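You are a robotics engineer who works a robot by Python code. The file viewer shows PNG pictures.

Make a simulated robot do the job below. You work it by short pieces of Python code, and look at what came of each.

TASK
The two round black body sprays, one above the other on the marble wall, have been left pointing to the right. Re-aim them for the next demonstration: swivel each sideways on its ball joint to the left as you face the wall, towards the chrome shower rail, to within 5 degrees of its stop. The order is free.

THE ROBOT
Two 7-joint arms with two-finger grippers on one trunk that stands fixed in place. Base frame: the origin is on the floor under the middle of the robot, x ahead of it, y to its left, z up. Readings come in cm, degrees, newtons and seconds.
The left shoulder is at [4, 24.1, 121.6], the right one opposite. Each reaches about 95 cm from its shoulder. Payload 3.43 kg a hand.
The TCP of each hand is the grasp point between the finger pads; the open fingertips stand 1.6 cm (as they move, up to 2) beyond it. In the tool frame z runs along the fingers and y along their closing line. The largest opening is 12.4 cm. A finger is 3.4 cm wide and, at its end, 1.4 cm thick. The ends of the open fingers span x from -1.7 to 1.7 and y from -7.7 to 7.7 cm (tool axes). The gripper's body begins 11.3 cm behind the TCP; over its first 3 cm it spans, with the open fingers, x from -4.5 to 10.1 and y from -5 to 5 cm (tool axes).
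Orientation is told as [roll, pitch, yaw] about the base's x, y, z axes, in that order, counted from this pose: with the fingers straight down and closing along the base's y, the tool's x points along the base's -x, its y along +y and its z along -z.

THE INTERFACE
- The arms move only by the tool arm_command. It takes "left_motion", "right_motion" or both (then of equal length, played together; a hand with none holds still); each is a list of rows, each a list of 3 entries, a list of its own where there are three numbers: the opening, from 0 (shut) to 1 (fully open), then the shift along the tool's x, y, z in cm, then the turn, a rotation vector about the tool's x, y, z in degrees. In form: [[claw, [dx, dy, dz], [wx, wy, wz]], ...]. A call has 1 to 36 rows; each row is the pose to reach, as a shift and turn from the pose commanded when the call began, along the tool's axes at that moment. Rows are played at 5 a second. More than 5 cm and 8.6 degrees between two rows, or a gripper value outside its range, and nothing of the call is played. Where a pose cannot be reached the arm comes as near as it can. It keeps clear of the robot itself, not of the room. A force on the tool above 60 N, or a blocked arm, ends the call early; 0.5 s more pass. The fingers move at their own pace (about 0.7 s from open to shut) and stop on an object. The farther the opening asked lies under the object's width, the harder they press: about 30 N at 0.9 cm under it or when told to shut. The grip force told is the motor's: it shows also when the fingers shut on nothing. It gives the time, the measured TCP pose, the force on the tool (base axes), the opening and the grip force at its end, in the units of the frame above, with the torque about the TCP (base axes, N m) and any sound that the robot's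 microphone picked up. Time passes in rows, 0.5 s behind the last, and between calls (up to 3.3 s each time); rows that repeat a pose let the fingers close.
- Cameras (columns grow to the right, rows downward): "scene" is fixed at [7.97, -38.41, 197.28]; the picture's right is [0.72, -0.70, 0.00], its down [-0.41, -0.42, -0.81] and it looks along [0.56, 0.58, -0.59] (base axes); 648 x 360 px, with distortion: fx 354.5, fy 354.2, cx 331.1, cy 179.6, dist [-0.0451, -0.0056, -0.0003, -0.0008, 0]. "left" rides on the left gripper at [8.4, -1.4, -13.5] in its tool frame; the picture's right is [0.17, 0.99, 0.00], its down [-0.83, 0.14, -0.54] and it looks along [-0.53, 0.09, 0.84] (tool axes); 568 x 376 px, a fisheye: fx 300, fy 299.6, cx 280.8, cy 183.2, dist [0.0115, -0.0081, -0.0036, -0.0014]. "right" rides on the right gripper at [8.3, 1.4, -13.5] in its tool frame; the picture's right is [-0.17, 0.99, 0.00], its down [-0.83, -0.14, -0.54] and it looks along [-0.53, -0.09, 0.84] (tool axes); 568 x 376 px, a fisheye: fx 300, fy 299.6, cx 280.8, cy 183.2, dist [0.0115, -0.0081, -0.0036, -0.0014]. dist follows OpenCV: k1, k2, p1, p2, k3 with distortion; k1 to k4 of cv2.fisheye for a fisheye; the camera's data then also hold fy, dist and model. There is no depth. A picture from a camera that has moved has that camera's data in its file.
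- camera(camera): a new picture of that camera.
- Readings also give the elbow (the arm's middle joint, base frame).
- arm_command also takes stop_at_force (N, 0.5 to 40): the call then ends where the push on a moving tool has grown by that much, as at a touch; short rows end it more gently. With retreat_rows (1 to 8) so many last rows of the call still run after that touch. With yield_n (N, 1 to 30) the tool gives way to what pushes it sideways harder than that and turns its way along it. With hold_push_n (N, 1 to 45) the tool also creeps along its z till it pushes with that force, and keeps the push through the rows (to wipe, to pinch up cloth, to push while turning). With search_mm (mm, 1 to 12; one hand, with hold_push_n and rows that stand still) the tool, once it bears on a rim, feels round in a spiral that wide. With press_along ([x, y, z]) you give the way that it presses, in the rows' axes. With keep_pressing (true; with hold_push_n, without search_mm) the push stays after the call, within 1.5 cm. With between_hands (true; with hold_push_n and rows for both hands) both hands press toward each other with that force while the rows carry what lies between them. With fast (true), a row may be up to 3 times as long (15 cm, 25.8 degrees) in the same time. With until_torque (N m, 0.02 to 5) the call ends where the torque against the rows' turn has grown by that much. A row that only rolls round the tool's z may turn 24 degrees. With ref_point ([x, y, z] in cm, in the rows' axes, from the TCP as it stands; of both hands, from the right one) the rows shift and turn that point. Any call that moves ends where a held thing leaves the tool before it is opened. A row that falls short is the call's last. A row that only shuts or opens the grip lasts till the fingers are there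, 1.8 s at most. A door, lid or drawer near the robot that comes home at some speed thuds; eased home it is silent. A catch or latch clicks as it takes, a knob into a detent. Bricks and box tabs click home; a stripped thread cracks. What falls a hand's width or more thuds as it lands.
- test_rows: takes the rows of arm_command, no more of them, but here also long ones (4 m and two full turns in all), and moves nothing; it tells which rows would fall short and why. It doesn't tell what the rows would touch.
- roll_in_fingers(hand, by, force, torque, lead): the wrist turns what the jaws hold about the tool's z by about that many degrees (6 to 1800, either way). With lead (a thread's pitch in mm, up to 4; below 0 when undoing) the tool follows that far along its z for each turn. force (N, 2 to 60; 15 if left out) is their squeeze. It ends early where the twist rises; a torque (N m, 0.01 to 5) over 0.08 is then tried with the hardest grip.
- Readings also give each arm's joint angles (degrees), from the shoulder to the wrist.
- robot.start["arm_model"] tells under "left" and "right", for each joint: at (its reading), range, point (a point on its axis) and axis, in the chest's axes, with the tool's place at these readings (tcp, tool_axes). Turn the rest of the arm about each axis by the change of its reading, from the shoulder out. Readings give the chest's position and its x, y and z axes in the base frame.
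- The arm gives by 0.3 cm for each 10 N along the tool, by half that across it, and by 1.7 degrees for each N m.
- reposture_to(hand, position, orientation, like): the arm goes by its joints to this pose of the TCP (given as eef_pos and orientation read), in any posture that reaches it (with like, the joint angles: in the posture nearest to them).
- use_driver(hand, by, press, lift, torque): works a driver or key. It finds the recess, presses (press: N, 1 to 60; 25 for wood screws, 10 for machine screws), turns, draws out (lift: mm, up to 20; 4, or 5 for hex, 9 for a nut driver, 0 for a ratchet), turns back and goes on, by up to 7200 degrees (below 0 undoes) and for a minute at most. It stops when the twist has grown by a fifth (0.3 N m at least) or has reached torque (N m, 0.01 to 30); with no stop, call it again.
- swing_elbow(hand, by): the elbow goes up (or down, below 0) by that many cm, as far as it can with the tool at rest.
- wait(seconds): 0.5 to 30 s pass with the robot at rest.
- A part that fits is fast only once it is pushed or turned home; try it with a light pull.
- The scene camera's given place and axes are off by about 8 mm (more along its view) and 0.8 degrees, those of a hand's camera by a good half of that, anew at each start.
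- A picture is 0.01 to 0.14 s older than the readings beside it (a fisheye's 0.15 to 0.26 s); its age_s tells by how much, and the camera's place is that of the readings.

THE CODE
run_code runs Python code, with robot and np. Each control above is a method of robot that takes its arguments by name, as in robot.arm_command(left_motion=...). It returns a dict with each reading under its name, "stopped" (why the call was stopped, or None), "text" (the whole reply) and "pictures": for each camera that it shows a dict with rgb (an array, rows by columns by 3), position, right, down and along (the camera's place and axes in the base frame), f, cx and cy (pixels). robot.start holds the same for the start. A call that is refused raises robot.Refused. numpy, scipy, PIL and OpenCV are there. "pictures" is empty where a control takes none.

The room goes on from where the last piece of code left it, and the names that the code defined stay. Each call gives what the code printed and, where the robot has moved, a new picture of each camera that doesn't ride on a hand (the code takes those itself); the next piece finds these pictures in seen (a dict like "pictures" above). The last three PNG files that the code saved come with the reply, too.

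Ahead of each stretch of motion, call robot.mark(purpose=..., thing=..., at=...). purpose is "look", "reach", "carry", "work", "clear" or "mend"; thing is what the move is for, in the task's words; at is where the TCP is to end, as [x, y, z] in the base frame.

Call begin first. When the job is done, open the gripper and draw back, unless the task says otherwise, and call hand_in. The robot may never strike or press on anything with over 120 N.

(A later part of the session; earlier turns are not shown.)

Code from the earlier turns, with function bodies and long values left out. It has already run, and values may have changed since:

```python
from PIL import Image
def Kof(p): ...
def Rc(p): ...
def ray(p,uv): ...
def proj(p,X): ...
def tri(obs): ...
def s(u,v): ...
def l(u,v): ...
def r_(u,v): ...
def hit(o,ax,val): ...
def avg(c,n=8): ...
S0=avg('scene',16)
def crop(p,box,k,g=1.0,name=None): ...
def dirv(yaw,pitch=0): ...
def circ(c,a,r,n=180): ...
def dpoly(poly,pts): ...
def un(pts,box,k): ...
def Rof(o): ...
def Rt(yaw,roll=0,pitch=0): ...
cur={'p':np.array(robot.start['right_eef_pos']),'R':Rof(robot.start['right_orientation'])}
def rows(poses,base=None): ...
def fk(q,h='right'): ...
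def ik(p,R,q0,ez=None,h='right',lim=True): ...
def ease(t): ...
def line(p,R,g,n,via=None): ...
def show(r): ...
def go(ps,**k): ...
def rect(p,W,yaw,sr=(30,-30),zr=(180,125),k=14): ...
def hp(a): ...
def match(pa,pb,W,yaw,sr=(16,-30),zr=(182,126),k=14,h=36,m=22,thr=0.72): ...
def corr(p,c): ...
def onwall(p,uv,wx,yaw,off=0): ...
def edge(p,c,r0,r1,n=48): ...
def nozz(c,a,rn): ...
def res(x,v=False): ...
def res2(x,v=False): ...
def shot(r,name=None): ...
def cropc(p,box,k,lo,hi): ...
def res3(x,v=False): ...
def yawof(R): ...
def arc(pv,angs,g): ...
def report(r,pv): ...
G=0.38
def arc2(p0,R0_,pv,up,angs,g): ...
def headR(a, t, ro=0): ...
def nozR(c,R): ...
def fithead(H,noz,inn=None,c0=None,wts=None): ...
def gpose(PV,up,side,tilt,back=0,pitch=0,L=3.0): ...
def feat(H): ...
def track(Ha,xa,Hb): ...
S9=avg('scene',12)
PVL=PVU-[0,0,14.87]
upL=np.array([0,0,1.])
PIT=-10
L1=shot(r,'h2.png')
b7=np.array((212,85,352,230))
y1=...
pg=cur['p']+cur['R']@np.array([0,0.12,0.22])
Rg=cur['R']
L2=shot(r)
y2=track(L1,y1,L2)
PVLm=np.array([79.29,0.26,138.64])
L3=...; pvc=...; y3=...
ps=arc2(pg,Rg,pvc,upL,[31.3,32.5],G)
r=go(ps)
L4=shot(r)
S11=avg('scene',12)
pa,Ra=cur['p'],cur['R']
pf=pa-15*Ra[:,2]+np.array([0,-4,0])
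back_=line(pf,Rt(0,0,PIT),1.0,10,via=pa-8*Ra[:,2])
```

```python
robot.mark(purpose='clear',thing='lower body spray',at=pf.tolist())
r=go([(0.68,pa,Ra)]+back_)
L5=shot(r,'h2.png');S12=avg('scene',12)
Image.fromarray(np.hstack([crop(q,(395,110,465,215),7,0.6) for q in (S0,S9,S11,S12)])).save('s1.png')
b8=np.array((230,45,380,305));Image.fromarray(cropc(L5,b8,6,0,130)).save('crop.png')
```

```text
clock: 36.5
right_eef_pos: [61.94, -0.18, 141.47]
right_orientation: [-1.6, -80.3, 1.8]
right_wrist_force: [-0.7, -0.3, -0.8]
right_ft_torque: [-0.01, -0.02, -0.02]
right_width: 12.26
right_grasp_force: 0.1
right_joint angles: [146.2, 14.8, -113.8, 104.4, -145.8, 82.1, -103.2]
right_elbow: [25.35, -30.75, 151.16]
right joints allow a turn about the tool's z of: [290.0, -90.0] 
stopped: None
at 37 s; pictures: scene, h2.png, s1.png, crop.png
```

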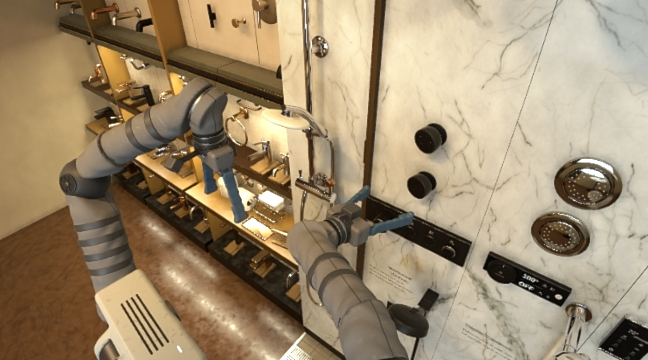

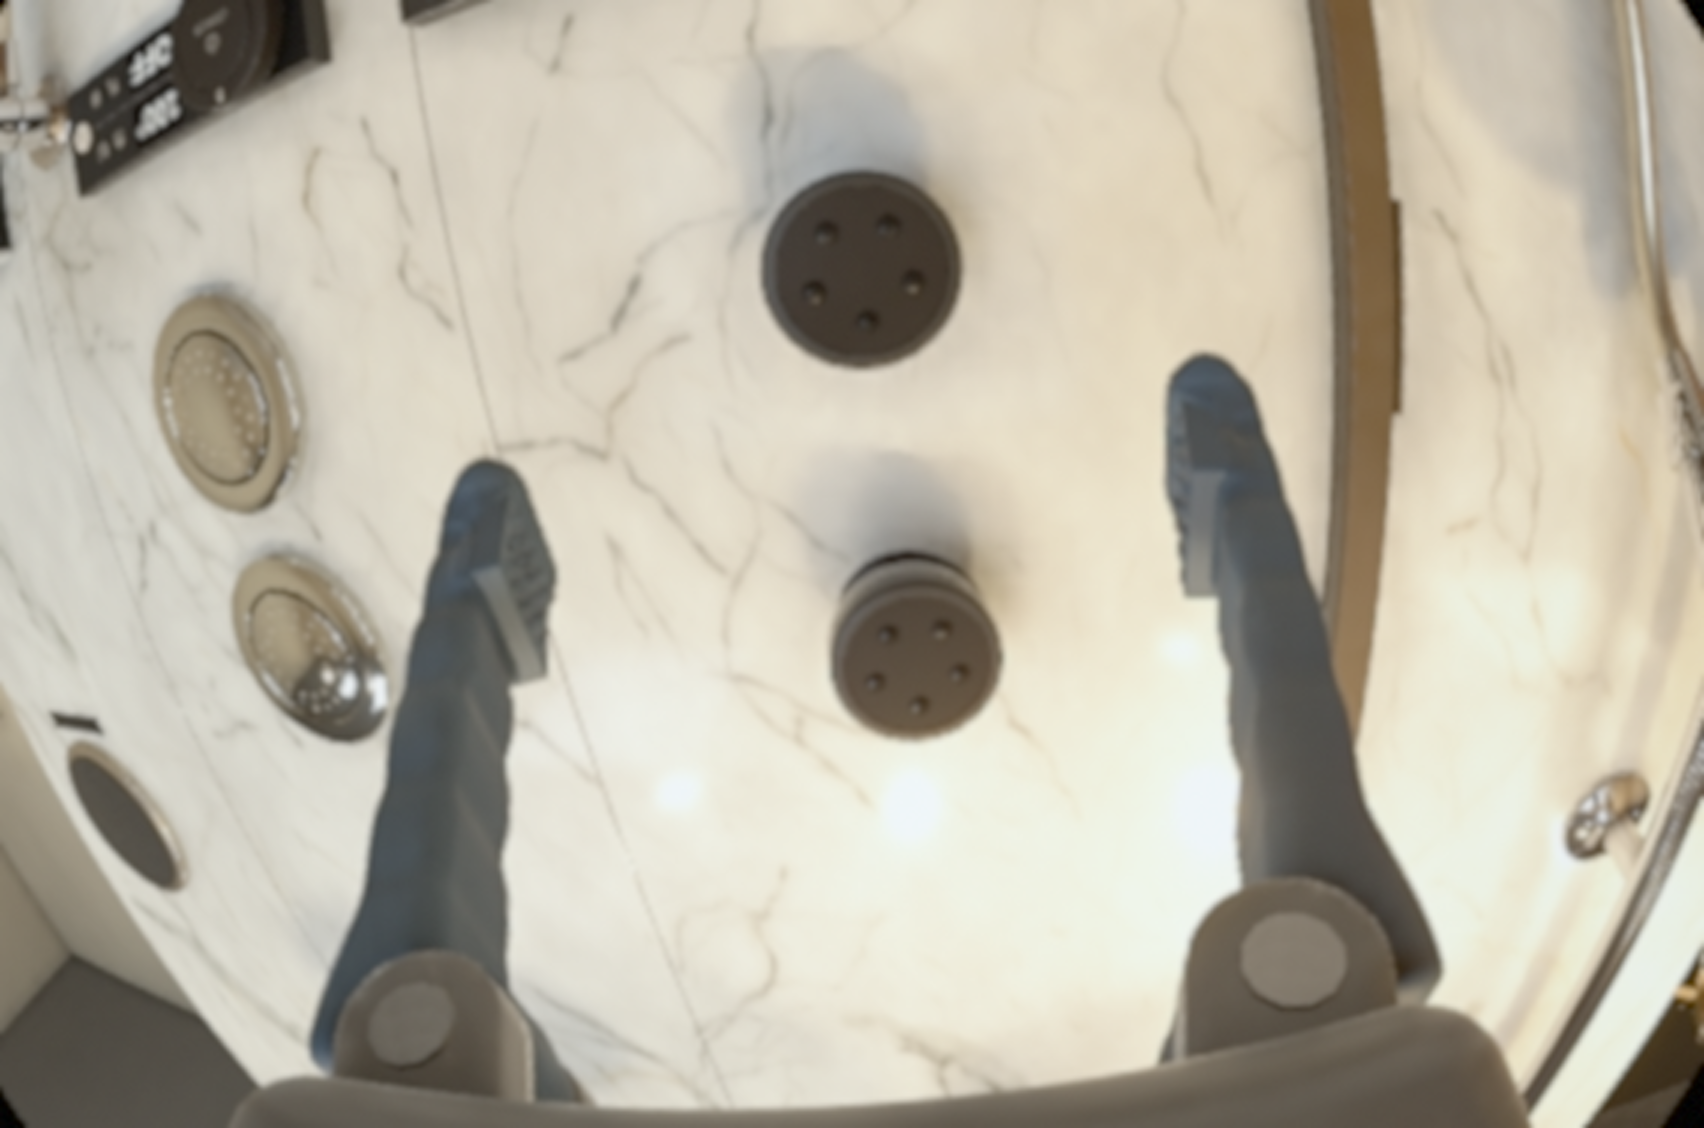

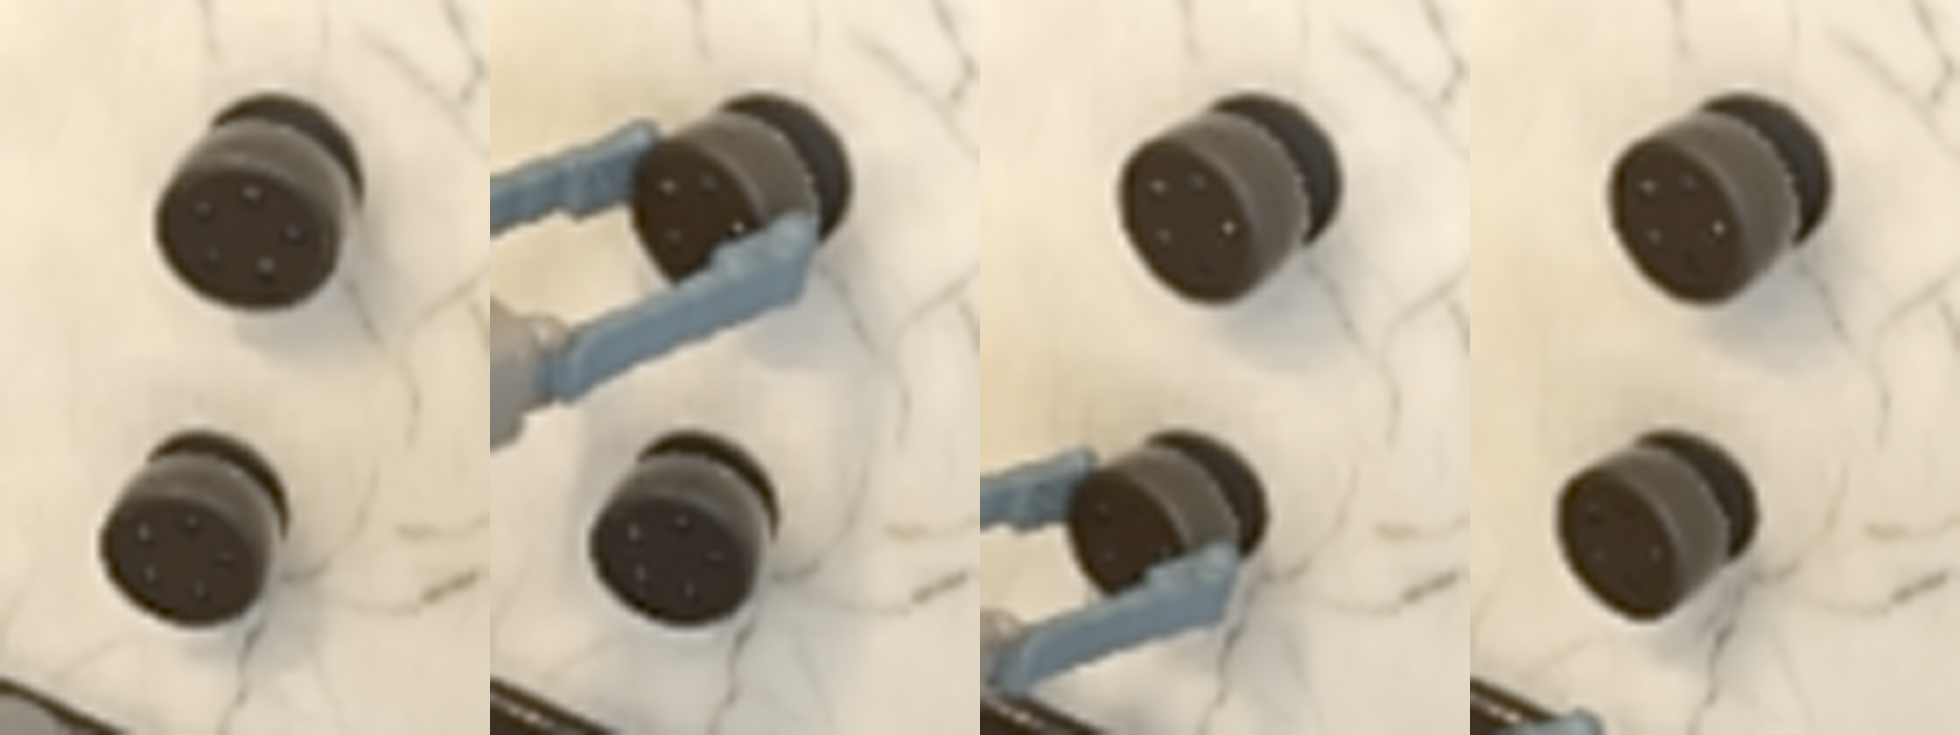

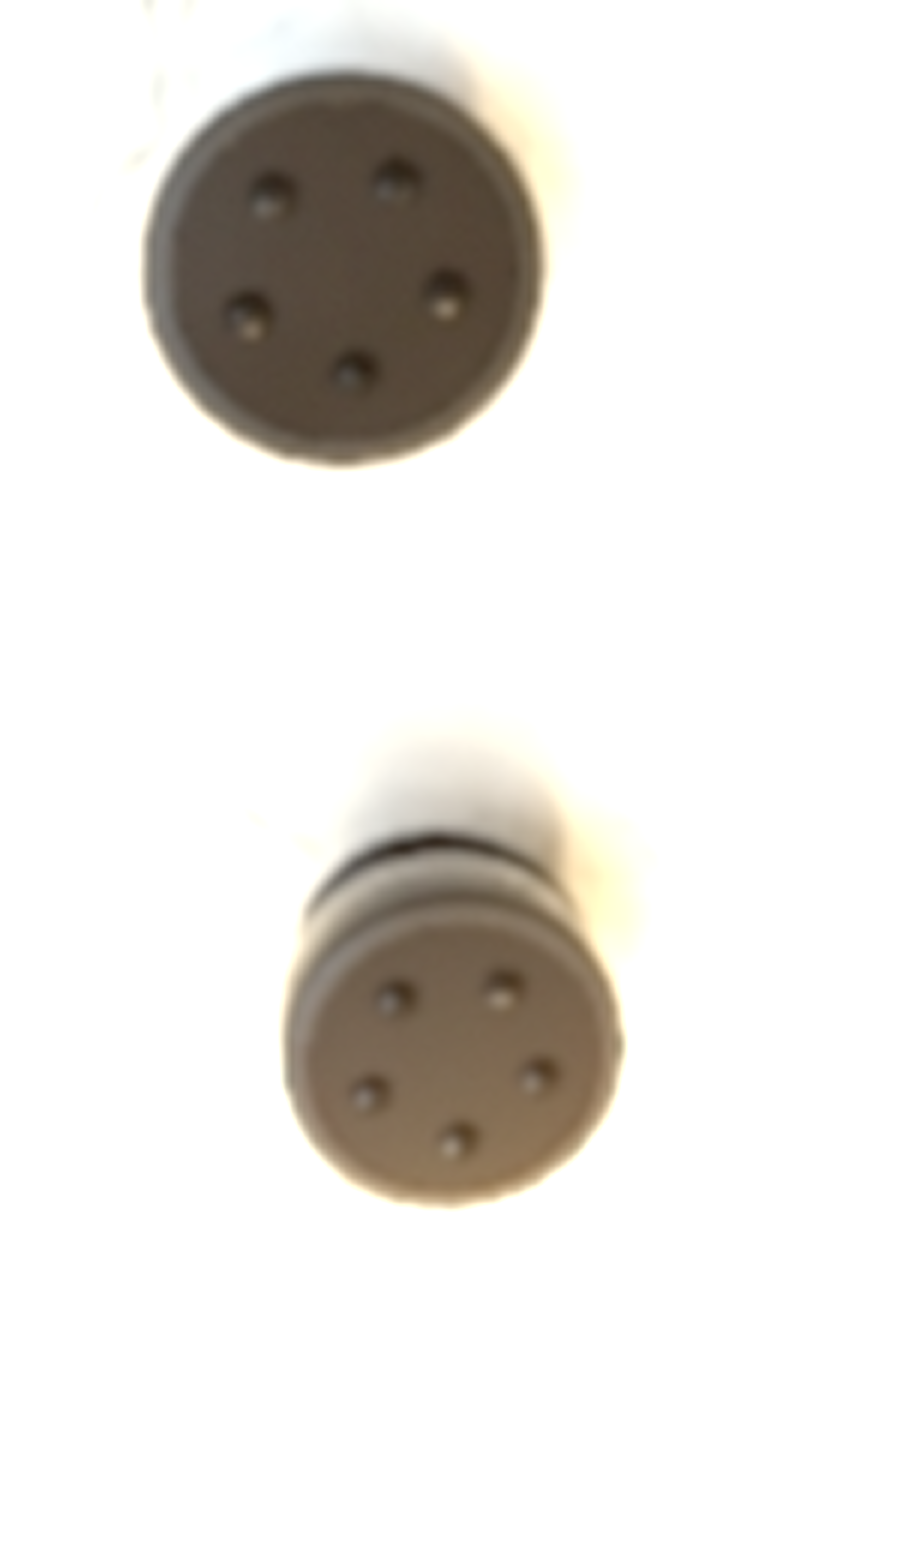

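Request:
hand_in()

```text
Handed in.
```

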